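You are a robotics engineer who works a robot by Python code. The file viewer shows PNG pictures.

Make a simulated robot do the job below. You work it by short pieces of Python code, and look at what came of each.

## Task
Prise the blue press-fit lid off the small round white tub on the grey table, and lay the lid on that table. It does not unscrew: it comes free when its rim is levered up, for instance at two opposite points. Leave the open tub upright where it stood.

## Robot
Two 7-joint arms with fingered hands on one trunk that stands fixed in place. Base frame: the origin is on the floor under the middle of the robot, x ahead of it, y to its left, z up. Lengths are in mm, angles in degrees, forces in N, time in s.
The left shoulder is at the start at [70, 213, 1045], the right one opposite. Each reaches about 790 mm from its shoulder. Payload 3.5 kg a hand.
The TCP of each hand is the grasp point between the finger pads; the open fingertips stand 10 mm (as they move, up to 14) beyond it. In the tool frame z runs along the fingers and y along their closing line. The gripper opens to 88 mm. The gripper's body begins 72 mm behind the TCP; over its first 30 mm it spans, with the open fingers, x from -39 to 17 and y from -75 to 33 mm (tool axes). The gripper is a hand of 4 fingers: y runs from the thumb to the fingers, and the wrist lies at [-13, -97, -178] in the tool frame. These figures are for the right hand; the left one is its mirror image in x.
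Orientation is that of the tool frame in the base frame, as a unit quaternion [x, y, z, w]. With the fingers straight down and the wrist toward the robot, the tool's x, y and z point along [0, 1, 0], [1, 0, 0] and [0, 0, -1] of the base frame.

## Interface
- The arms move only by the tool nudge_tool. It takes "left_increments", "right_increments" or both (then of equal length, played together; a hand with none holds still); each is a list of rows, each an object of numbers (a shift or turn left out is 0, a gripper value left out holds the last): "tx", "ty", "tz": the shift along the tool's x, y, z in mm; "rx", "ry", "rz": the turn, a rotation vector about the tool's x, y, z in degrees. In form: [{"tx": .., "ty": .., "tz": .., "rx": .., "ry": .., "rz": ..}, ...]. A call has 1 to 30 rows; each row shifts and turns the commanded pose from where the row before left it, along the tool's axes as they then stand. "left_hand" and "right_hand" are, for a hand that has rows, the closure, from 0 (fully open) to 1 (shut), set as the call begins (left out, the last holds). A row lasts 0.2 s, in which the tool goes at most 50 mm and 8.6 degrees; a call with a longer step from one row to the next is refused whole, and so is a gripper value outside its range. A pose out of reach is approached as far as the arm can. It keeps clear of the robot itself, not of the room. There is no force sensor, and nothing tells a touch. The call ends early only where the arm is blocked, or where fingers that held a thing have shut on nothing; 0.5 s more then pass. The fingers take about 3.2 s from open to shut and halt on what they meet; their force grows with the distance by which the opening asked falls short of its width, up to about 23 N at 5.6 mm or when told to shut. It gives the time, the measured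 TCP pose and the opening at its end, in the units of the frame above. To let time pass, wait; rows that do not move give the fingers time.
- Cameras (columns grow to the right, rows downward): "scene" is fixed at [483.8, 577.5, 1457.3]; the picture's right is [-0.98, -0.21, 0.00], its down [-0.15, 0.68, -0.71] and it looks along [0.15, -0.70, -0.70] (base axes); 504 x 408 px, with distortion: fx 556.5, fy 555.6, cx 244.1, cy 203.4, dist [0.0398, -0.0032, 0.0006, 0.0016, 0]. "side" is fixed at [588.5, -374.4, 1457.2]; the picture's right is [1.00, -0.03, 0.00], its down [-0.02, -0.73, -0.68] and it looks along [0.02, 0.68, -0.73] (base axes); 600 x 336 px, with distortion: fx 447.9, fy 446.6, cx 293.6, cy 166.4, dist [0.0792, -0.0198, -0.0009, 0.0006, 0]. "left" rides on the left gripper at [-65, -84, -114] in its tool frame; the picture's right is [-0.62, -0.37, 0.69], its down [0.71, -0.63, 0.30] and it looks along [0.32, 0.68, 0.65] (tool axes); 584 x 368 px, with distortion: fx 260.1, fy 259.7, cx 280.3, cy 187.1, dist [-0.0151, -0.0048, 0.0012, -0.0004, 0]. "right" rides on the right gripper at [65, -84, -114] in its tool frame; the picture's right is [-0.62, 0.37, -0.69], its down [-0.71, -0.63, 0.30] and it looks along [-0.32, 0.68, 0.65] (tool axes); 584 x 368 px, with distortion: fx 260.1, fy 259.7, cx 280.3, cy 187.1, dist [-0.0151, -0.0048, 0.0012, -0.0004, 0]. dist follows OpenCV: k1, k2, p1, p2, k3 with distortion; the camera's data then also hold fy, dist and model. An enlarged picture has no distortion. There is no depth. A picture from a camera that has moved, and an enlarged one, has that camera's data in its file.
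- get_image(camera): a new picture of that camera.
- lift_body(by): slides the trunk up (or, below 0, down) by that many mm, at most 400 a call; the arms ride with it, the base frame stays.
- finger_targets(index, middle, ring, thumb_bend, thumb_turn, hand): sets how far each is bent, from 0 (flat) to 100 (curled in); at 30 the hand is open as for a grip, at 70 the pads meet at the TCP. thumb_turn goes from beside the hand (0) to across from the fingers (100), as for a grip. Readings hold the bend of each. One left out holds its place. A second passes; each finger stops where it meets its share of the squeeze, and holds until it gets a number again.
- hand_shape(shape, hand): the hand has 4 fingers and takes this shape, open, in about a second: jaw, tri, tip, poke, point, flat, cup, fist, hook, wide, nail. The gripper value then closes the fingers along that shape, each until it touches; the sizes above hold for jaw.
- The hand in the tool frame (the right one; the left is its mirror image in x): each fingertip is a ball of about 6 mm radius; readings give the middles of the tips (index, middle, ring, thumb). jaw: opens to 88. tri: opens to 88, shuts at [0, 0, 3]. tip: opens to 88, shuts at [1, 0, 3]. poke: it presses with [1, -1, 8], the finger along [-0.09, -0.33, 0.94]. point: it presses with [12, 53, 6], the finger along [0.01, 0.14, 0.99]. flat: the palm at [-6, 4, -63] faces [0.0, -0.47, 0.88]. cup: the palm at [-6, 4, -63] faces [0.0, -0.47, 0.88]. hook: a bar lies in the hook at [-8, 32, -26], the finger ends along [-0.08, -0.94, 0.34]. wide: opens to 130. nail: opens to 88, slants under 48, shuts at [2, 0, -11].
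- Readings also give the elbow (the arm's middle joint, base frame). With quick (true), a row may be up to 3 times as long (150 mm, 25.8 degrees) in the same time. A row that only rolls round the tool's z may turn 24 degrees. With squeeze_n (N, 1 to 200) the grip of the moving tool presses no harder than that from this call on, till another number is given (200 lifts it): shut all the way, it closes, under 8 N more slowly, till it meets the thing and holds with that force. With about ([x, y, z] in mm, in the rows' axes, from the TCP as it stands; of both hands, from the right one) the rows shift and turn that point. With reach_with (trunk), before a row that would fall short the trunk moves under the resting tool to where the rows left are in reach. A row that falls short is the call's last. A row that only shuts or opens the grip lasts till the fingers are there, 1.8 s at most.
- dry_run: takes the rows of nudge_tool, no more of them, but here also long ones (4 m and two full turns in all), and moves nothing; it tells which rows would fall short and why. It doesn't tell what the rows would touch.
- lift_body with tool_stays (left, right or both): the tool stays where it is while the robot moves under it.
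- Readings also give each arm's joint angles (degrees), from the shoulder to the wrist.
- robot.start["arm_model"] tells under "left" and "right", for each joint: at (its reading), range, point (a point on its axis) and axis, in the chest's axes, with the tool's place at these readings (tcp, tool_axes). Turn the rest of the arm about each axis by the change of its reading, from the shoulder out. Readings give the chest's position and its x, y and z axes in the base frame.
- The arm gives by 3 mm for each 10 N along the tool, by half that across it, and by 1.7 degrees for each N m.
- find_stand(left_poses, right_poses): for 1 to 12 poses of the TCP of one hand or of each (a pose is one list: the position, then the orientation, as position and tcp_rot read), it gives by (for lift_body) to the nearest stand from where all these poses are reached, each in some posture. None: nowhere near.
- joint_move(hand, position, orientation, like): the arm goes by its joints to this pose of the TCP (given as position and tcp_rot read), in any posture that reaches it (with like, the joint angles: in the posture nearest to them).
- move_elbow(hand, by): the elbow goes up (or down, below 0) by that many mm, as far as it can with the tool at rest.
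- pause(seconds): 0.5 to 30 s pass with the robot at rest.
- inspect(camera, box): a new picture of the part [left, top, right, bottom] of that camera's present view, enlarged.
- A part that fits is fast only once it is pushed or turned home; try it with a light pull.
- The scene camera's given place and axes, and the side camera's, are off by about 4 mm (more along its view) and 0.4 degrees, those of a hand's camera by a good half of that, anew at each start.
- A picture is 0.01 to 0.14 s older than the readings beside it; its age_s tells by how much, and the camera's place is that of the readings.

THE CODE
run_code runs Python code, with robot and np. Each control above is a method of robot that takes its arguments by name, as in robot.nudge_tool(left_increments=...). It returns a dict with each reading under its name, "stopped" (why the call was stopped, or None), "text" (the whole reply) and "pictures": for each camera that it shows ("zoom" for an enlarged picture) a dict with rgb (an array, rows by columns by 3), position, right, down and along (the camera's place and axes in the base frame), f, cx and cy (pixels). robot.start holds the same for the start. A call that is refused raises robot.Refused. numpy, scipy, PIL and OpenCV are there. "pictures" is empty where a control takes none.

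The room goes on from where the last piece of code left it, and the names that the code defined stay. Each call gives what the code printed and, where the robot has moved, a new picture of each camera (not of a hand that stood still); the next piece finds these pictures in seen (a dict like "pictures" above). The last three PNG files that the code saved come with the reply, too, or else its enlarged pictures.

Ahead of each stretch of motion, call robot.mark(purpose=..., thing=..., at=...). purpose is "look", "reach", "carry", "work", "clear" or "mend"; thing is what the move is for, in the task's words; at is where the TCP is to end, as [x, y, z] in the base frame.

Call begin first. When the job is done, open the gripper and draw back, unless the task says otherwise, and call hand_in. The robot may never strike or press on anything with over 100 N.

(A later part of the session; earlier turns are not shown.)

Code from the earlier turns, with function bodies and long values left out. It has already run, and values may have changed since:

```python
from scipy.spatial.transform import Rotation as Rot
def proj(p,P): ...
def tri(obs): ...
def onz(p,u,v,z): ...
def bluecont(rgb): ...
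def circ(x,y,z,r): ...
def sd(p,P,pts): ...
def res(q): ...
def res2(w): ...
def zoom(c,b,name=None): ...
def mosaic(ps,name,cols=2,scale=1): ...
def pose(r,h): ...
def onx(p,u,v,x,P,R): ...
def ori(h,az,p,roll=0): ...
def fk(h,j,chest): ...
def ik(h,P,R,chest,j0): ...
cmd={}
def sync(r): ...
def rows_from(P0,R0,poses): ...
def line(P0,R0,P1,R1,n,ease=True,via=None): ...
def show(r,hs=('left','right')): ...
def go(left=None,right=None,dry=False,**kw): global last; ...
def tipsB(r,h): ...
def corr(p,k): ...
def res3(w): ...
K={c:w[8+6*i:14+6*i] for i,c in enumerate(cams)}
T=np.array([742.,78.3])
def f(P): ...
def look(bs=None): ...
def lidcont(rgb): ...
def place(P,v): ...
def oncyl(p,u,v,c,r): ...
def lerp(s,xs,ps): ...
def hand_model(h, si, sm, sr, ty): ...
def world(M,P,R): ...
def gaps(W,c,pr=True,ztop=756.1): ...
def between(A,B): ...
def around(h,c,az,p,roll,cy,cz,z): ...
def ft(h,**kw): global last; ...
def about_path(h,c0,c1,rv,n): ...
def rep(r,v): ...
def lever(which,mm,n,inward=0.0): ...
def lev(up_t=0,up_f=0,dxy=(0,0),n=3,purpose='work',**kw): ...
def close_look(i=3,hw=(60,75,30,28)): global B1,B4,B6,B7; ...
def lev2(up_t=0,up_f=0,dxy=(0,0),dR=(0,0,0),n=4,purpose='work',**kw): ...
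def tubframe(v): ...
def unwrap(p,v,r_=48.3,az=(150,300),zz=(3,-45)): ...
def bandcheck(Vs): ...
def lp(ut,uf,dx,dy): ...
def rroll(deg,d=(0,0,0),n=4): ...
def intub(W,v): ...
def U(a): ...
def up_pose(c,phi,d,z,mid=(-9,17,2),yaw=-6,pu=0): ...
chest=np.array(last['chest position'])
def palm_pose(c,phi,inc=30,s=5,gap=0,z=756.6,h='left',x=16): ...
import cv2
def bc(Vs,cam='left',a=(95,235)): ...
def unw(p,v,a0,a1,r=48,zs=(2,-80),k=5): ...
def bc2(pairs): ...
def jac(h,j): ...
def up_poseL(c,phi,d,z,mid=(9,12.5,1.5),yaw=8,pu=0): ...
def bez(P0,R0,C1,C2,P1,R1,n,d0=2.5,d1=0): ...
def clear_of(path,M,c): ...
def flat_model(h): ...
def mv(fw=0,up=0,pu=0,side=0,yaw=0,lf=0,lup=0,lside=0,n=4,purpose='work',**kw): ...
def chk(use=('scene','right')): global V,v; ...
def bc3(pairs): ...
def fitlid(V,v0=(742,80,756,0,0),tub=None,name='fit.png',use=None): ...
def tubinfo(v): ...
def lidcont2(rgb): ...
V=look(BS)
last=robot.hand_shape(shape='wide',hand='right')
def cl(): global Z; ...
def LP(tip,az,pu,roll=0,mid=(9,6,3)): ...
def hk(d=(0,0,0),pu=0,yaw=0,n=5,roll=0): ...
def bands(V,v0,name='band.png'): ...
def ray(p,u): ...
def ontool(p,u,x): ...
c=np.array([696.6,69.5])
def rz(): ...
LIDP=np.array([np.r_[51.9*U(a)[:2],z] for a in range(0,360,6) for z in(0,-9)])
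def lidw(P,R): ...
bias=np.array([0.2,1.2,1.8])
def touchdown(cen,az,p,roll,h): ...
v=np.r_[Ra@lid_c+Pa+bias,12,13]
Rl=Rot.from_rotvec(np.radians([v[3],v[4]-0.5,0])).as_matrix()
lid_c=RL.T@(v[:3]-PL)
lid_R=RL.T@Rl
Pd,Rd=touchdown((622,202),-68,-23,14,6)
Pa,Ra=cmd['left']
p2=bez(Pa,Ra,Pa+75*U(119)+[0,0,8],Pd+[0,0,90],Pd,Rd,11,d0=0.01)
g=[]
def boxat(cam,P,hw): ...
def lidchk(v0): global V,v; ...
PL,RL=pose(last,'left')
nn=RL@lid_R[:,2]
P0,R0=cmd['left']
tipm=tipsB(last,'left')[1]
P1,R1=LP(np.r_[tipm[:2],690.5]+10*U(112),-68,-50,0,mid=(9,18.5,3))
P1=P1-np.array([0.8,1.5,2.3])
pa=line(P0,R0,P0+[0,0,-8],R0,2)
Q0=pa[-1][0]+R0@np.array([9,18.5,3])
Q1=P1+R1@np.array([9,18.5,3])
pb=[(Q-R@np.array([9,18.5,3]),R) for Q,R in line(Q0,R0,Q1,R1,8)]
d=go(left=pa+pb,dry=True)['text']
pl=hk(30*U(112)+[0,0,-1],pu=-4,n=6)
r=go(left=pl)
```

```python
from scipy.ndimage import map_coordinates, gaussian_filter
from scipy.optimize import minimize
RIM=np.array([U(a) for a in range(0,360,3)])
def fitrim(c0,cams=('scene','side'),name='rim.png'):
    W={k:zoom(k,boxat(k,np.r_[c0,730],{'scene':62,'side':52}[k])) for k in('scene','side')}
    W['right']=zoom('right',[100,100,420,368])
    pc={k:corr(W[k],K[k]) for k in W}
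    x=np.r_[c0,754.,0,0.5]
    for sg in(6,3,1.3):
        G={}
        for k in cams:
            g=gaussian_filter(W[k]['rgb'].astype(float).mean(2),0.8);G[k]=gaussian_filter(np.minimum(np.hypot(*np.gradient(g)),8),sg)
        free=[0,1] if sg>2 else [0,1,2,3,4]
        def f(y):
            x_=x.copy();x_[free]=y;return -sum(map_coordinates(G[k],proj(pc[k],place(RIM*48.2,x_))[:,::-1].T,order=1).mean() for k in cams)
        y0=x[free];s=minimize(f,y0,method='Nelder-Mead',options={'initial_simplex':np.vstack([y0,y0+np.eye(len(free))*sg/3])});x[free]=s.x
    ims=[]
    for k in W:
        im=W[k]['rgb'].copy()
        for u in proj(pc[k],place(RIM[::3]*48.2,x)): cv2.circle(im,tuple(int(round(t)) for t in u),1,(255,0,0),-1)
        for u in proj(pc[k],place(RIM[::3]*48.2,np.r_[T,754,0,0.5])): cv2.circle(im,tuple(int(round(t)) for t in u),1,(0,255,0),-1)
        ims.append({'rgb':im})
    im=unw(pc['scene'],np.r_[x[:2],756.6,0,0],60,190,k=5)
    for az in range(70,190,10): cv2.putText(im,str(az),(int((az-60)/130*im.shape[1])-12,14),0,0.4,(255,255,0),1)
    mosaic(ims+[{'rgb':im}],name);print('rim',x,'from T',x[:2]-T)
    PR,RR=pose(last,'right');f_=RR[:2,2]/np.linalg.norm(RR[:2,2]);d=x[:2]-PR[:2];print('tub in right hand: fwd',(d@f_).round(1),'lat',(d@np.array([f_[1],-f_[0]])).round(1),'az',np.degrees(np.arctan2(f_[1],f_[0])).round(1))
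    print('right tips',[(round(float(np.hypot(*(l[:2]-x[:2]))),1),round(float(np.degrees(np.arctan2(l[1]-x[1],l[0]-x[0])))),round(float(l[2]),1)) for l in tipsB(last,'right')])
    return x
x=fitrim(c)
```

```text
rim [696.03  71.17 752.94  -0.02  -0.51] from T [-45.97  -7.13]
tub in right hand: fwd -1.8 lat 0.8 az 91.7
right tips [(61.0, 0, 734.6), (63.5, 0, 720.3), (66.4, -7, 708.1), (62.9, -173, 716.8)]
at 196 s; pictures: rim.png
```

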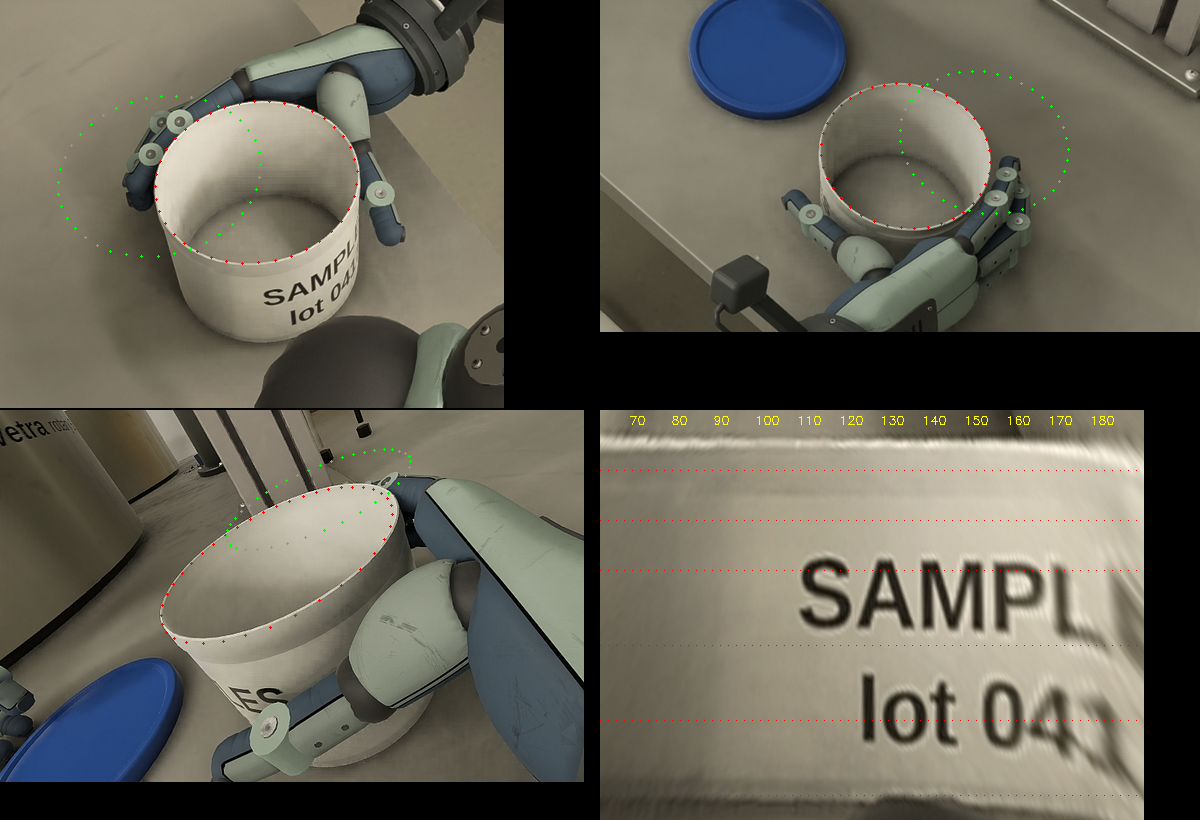

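```python
c=x[:2].copy()
P0,R0=cmd['left'];P1,R1=LP((500,275,830),-62,-40,0,mid=(0,0,0))
pl=line(P0,R0,P1,R1,9,via=P0+[-15,15,95])
j=np.array(last['left_joint angles'])
for P,R in pl: j,e=ik('left',P,R,chest,j)
print(j.round(),e)
pr=line(*cmd['right'],cmd['right'][0]+[0.3,1.5,-4.5],cmd['right'][1],3);pr+=[pr[-1]]*6
d=go(left=pl,right=pr,dry=True)['text'];print(d);assert 'every row' in d
robot.mark(purpose='clear',thing='blue lid',at=P1.tolist())
r=go(left=pl,right=pr,left_hand=0.3,right_hand=0.27,squeeze_n=4)
x=fitrim(c)
```

```text
[163.  12. -14.  96. -13. -62. 113.] 0.00018724527659842548
every row is in reach
left fingertips at the last pose, as now bent (base frame): [[500.0, 287.0, 816.0], [487.0, 280.0, 815.0], [475.0, 276.0, 817.0], [507.0, 263.0, 846.0]]
right fingertips at the last pose, as now bent (base frame): [[759.0, 74.0, 730.0], [761.0, 73.0, 716.0], [764.0, 66.0, 704.0], [635.0, 66.0, 712.0]]
t 198.5 stopped None
left [499.1 276.6 832.3] err [-0.9  1.6  2.3] [0.22 0.11 0.32] w 90.6 bend [28.0, 29.0, 29.0, 37.0, 97.0] j [163.7, 10.8, -15.3, 95.4, -15.1, -62.7, 113.8]
  tips tool [[-5.9, 50.7, 1.2], [10.2, 50.9, 2.8], [23.3, 52.3, -0.6], [0.1, -52.0, -0.8]]
  tips base [[489.2, 307.4, 792.8], [475.5, 298.8, 791.6], [462.3, 295.7, 792.8], [514.7, 247.5, 872.5]]
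right [696.9  75.2 716.3] err [ 0.3 -1.3 -0.5] [0.02 0.15 0.15] w 95.8 bend [27.0, 28.0, 33.0, 6.0, 97.0] j [86.5, 12.8, 67.5, 50.4, -16.1, -15.2, -3.1]
  tips tool [[4.9, 52.0, 0.8], [-9.6, 52.3, 1.7], [-24.4, 46.3, -0.3], [0.6, -56.8, -1.6]]
  tips base [[748.0, 80.0, 726.1], [749.9, 77.4, 712.0], [745.6, 71.7, 697.5], [640.5, 70.7, 711.5]]
rim [690.67  79.78 753.07  -0.05  -0.51] from T [-51.33   1.48]
tub in right hand: fwd 4.8 lat -6.1 az 91.7
right tips [(57.3, 0, 726.1), (59.3, -2, 712.0), (55.6, -8, 697.5), (51.0, -170, 711.5)]
at 199 s; pictures: scene, right, left, side, rim.png
```

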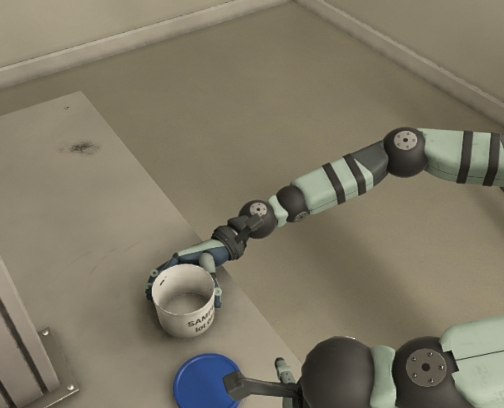

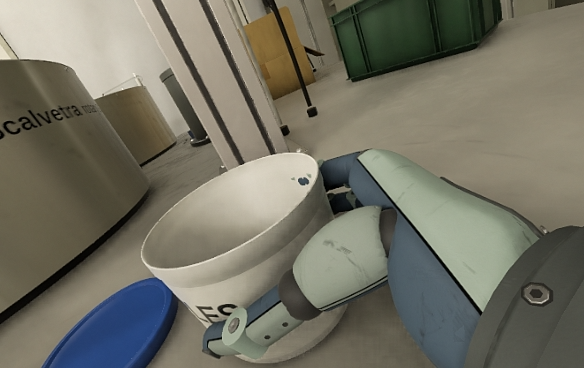

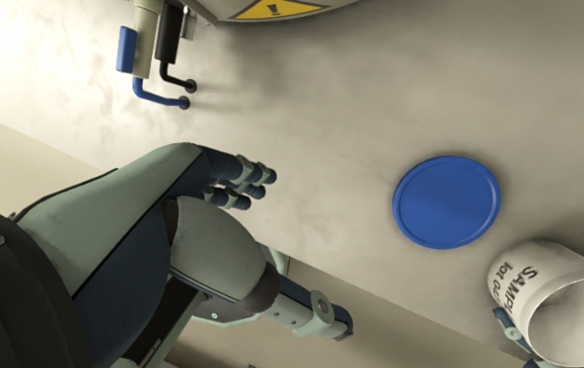

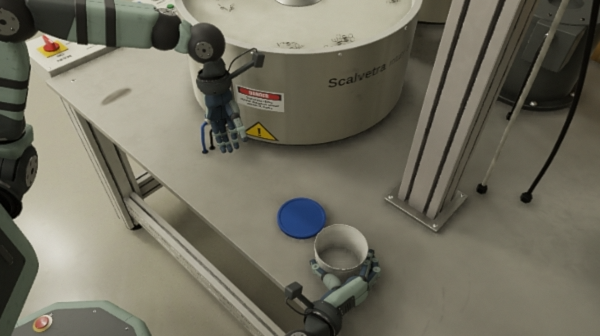

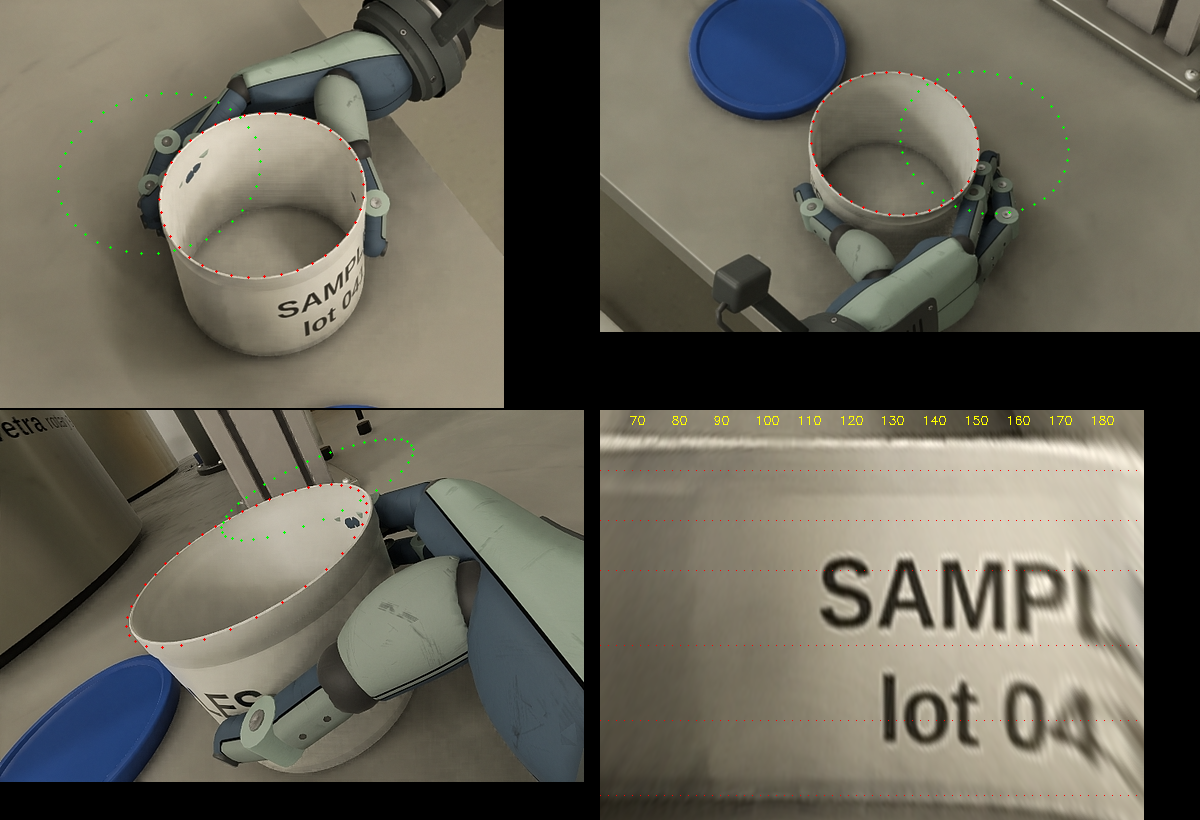

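```python
c=x[:2].copy()
def tubpath(c0,wp):
    P0,R0=cmd['right'];out=[]
    for dx,dy,yw in wp:
        Q=Rot.from_rotvec([0,0,np.radians(yw)]).as_matrix();C=np.r_[c0,0]
        out.append((C+[dx,dy,0]+Q@(P0-C),Q@R0))
    return out
pr=tubpath(c,[(0.8,1.2,-2),(3,3,-7),(6.5,4.6,-13),(11,5.6,-19),(16,6,-25),(21,6,-30),(25,5.6,-33)])
d=go(right=pr,dry=True)['text'];print(d);assert 'every row' in d
robot.mark(purpose='carry',thing='open white tub',at=(pr[-1][0]+[26,-5,0]).tolist())
r=go(right=pr)
x=fitrim(c+[25,5.6])
```

```text
every row is in reach
right fingertips at the last pose, as now bent (base frame): [[765.0, 55.0, 727.0], [765.0, 52.0, 714.0], [759.0, 49.0, 700.0], [669.0, 105.0, 712.0]]
t 200.4 stopped None
left [499.2 276.5 832.3] err [-0.8  1.5  2.3] [0.3  0.24 0.29] w 90.6 bend [28.0, 29.0, 29.0, 37.0, 97.0] j [163.5, 10.8, -15.3, 95.5, -15.1, -62.5, 113.7]
  tips tool [[-5.9, 50.7, 1.2], [10.2, 50.9, 2.8], [23.3, 52.3, -0.6], [0.1, -52.0, -0.8]]
  tips base [[489.2, 307.4, 792.9], [475.6, 298.8, 791.7], [462.4, 295.7, 792.9], [514.8, 247.3, 872.4]]
right [717.4  79.  715.7] err [-1.46 -0.4  -1.1 ] [-0.02  0.15 -0.  ] w 95.0 bend [28.0, 28.0, 33.0, 18.0, 97.0] j [87.3, 11.6, 72.0, 68.7, -6.1, 35.6, -2.8]
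  tips tool [[6.0, 53.1, 0.7], [-9.2, 53.3, 1.9], [-24.4, 46.3, -0.3], [-0.6, -54.6, -1.3]]
  tips base [[763.7, 54.7, 726.8], [764.0, 51.7, 711.8], [756.3, 49.4, 697.0], [669.7, 104.9, 709.8]]
rim [716.71  84.92 753.21  -0.46  -1.02] from T [-25.29   6.62]
tub in right hand: fwd 4.7 lat -3.7 az 58.5
right tips [(55.9, -33, 726.8), (57.8, -35, 711.8), (53.2, -42, 697.0), (51.1, 157, 709.8)]
at 200 s; pictures: scene, right, side, rim.png
```

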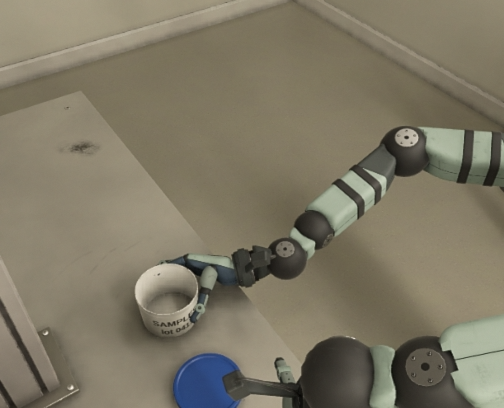

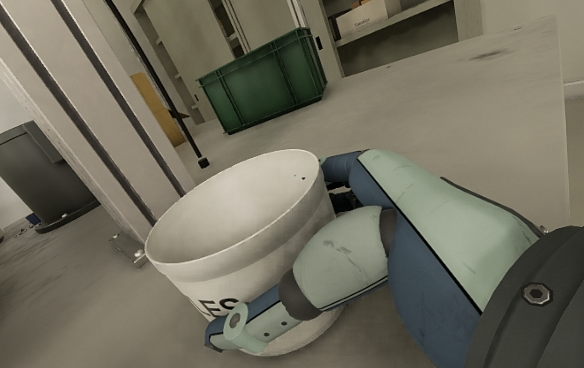

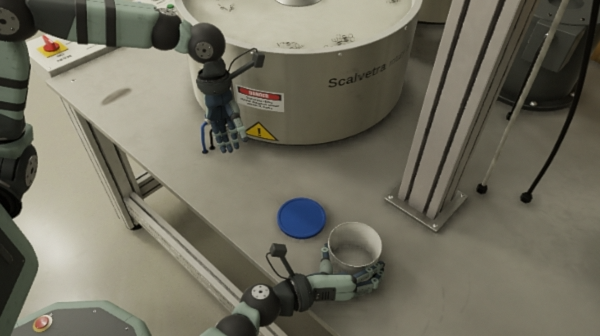

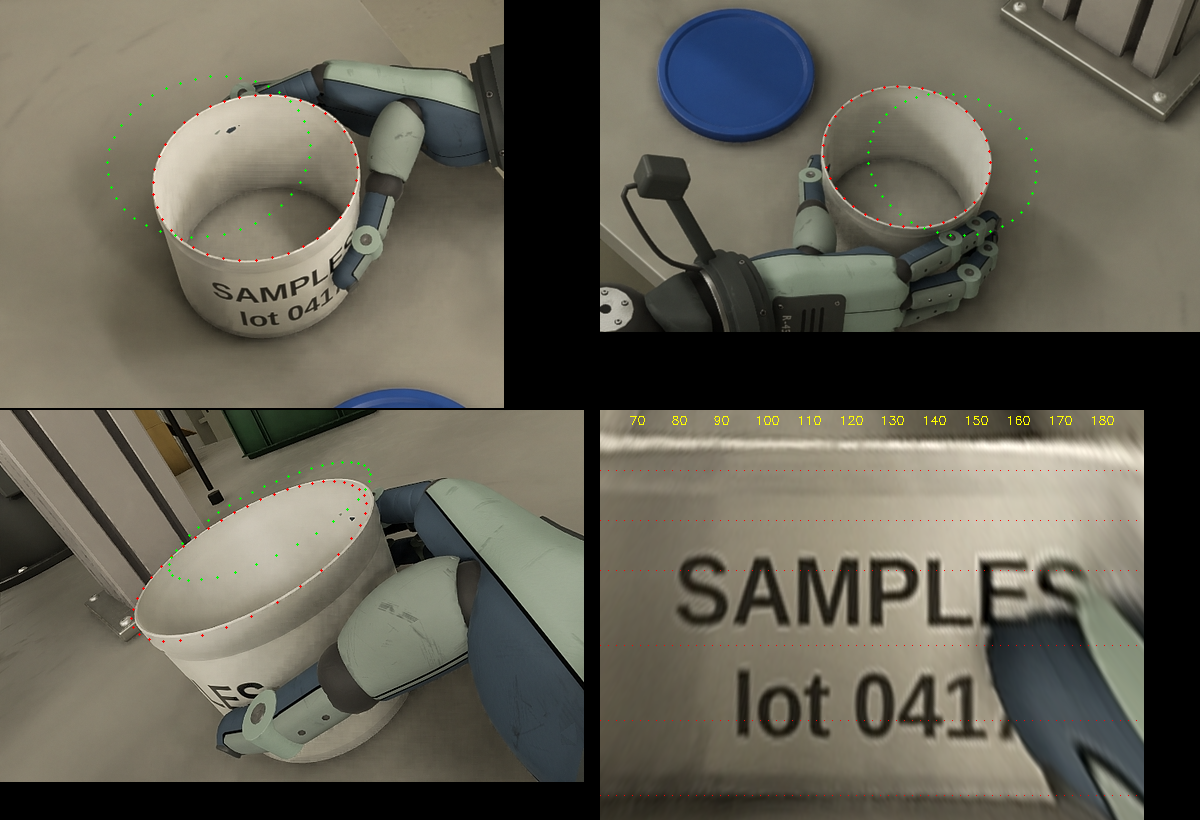

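```python
c=x[:2].copy();dd=T-c
pr=tubpath(c,[(dd[0]*s,dd[1]*s,6*s*s) for s in(0.14,0.37,0.63,0.86,1)])
robot.mark(purpose='carry',thing='open white tub',at=pr[-1][0].tolist())
r=go(right=pr)
x=fitrim(T)
```

```text
t 201.9 stopped None
left [499.3 276.6 832.3] err [-0.7  1.6  2.3] [0.3  0.24 0.29] w 90.6 bend [28.0, 29.0, 29.0, 37.0, 97.0] j [163.6, 10.8, -15.3, 95.5, -15.1, -62.5, 113.7]
  tips tool [[-5.9, 50.7, 1.2], [10.2, 50.9, 2.8], [23.3, 52.3, -0.6], [0.1, -52.0, -0.8]]
  tips base [[489.3, 307.5, 792.9], [475.7, 298.9, 791.7], [462.5, 295.8, 792.9], [514.9, 247.4, 872.4]]
right [745.3  72.6 717.7] err [ 0.59 -0.44  0.9 ] [-0.11  0.06 -0.2 ] w 95.0 bend [27.0, 28.0, 33.0, 13.0, 97.0] j [86.8, 9.3, 70.9, 56.6, -7.3, 20.3, -2.0]
  tips tool [[6.0, 53.1, 0.7], [-9.2, 53.3, 1.9], [-24.4, 46.3, -0.3], [0.2, -55.9, -2.1]]
  tips base [[793.8, 53.2, 728.9], [794.4, 50.1, 713.9], [787.0, 47.0, 699.1], [693.7, 93.6, 712.6]]
rim [741.92  80.05 753.07  -0.78  -1.12] from T [-0.08  1.75]
tub in right hand: fwd 5.3 lat -6.3 az 64.3
right tips [(58.4, -27, 728.9), (60.4, -30, 713.9), (55.9, -36, 699.1), (50.1, 164, 712.6)]
at 202 s; pictures: scene, right, side, rim.png
```

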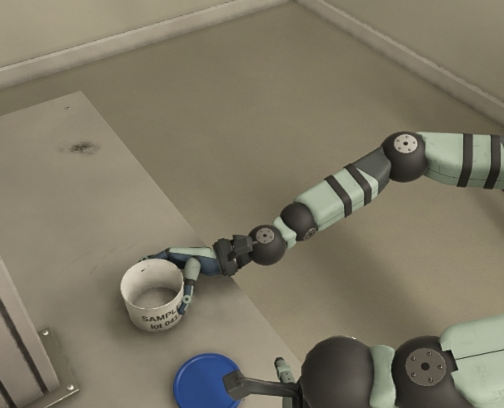

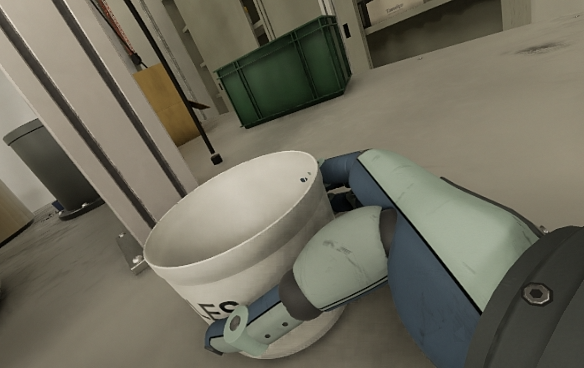

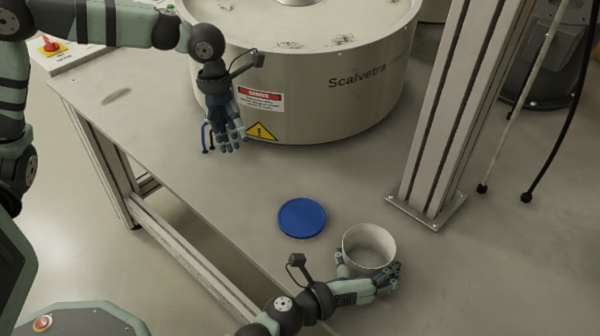

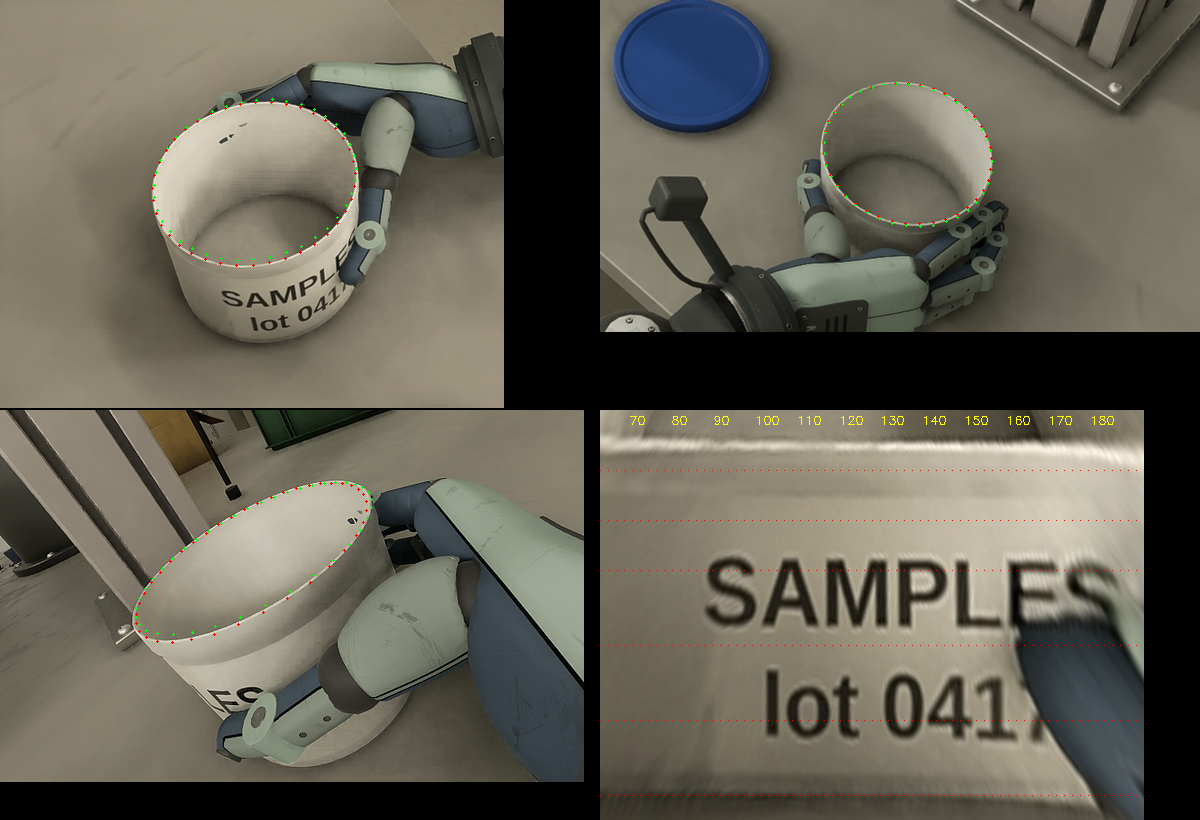

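```python
P0,R0=cmd['right'];b=-U(64.3)
Ps=P0+5*b+2*U(154);P1=P0+170*b+[-50,0,95]
pr=[(P0+0.5*b,R0),(P0+2*b+U(154),R0),(Ps,R0)]+line(Ps,R0,P1,R0,8,via=P0+100*b+[0,0,15])
d=go(right=pr,dry=True)['text'];print(d);assert 'every row' in d
robot.mark(purpose='clear',thing='open white tub',at=P1.tolist())
r=go(right=pr,right_hand=0)
x=fitrim(T)
W={k:zoom(k,boxat(k,np.array([622,197,690.]),50)) for k in('scene','side')}
vv=fitlid(W,v0=(622,197,690,0,0),name=None)
mosaic([robot.start['pictures']['scene'],robot.get_image(camera='scene')['pictures']['scene'],robot.start['pictures']['side'],robot.get_image(camera='side')['pictures']['side']],'cmp.png',scale=1.3)
```

```text
every row is in reach
right fingertips at the last pose, as now bent (base frame): [[670.0, -100.0, 824.0], [670.0, -103.0, 809.0], [664.0, -106.0, 795.0], [570.0, -60.0, 807.0]]
t 206.2 stopped None
left [500.7 275.3 831.8] err [0.7 0.3 1.8] [0.1  0.19 0.01] w 90.6 bend [28.0, 29.0, 29.0, 37.0, 97.0] j [163.5, 10.9, -15.2, 95.3, -15.0, -62.8, 113.7]
  tips tool [[-5.9, 50.7, 1.2], [10.2, 50.9, 2.8], [23.3, 52.3, -0.6], [0.1, -52.0, -0.8]]
  tips base [[490.9, 306.1, 792.3], [477.2, 297.6, 791.1], [464.0, 294.5, 792.3], [516.2, 246.2, 872.0]]
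right [621.5 -79.3 812.5] err [0.51 0.84 0.7 ] [-0.11  0.06 -0.2 ] w 129.5 bend [13.0, 15.0, 12.0, 0.0, 100.0] j [105.0, 50.9, 70.0, 109.8, 1.1, 29.3, -2.1]
  tips tool [[6.1, 70.3, -11.8], [-8.7, 71.2, -10.6], [-23.4, 71.2, -13.7], [0.4, -71.1, -12.4]]
  tips base [[680.4, -116.7, 828.6], [681.6, -119.9, 814.1], [680.2, -126.5, 800.7], [551.8, -61.1, 808.5]]
rim [742.89  78.1  752.47  -0.04  -0.38] from T [ 0.89 -0.2 ]
tub in right hand: fwd 194.5 lat 41.1 az 64.3
right tips [(204.5, -108, 828.6), (207.3, -107, 814.1), (214.0, -107, 800.7), (236.4, -144, 808.5)]
lid [622.54 196.18 690.47  -0.53   2.29] med res 1.13 [202, 101]
at 206 s; pictures: scene, right, side, rim.png, cmp.png
```

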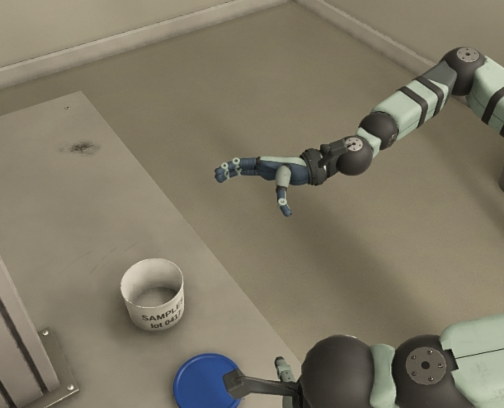

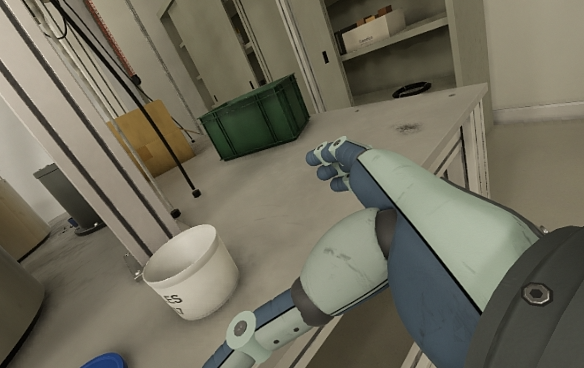

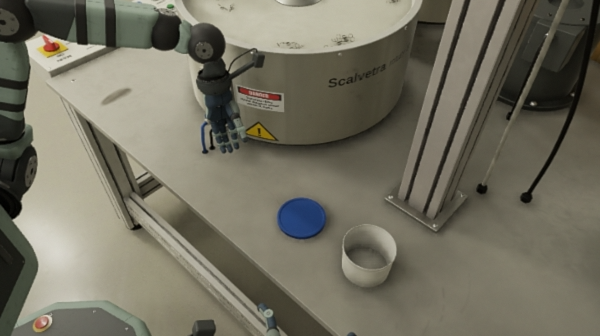

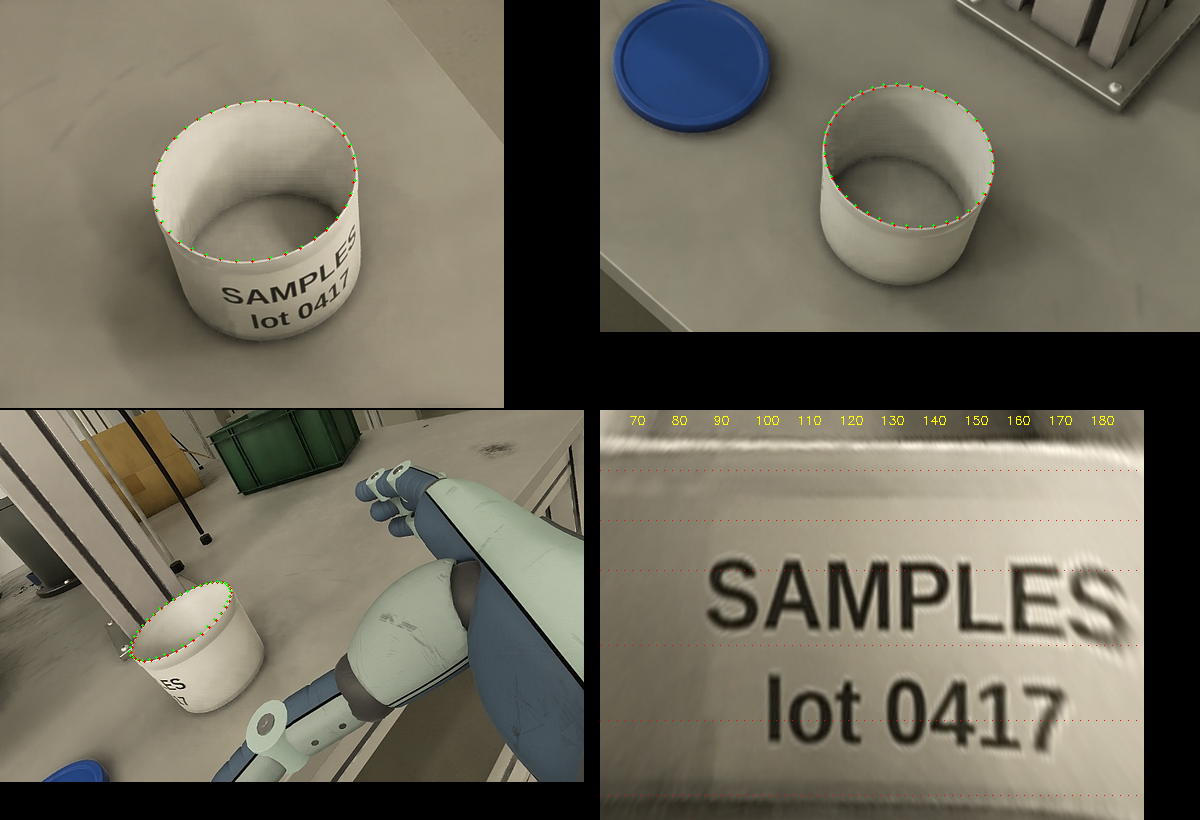

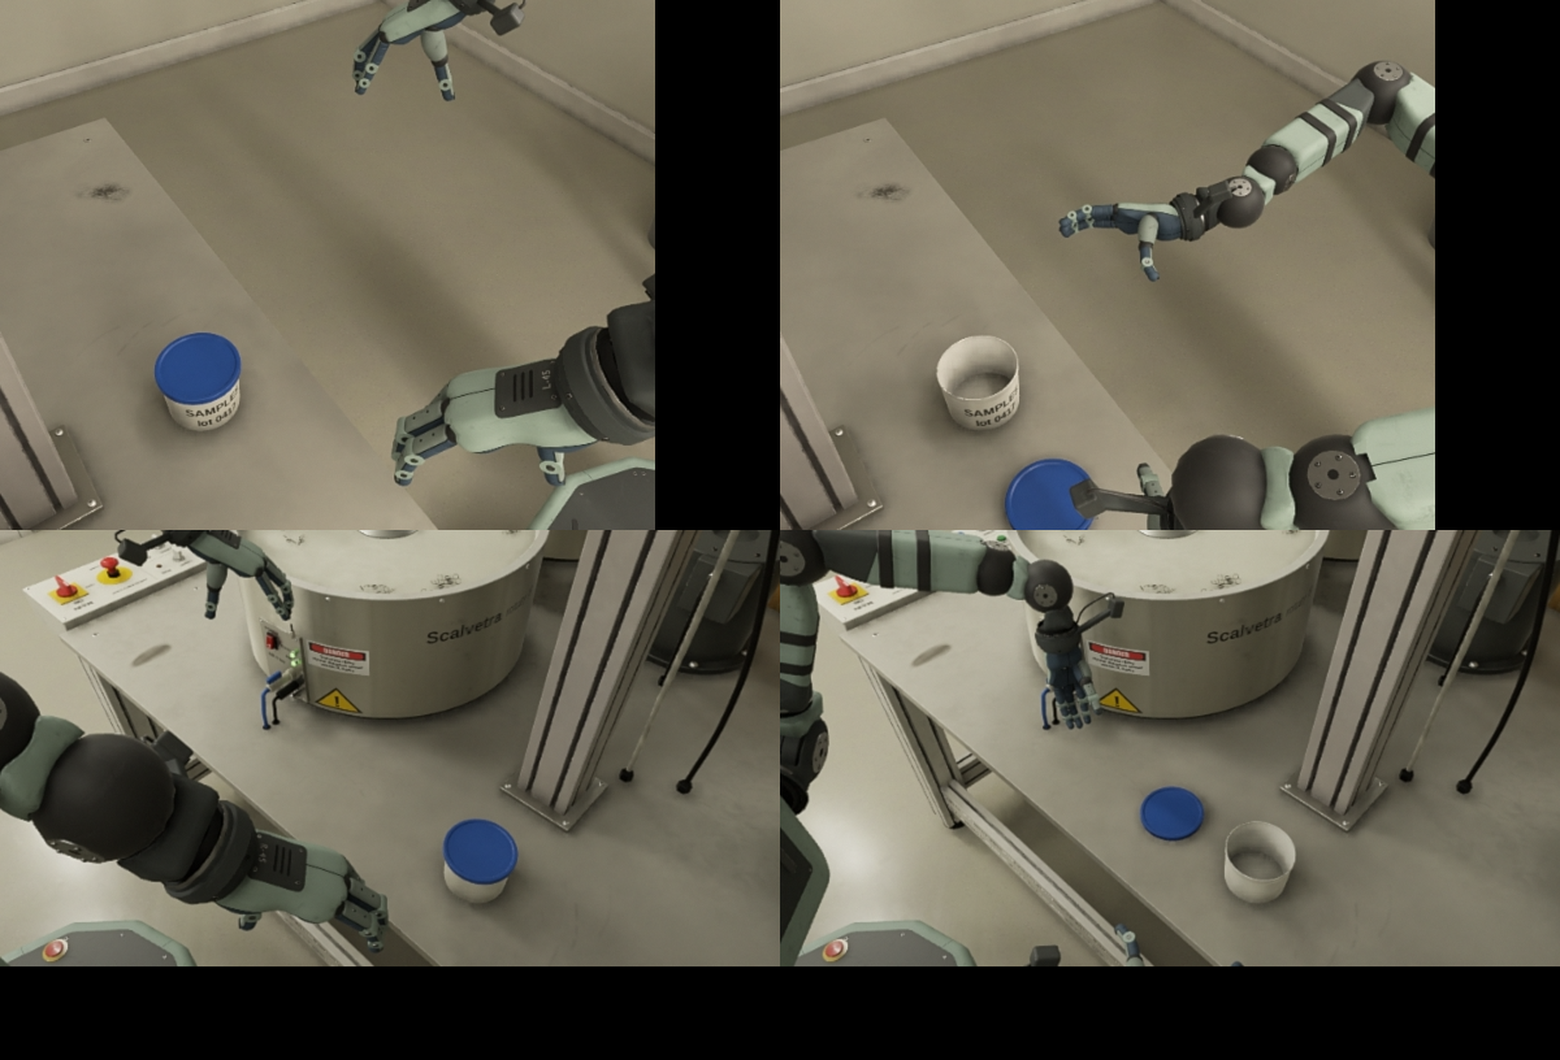

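Request:
hand_in()

```text
Handed in.
```

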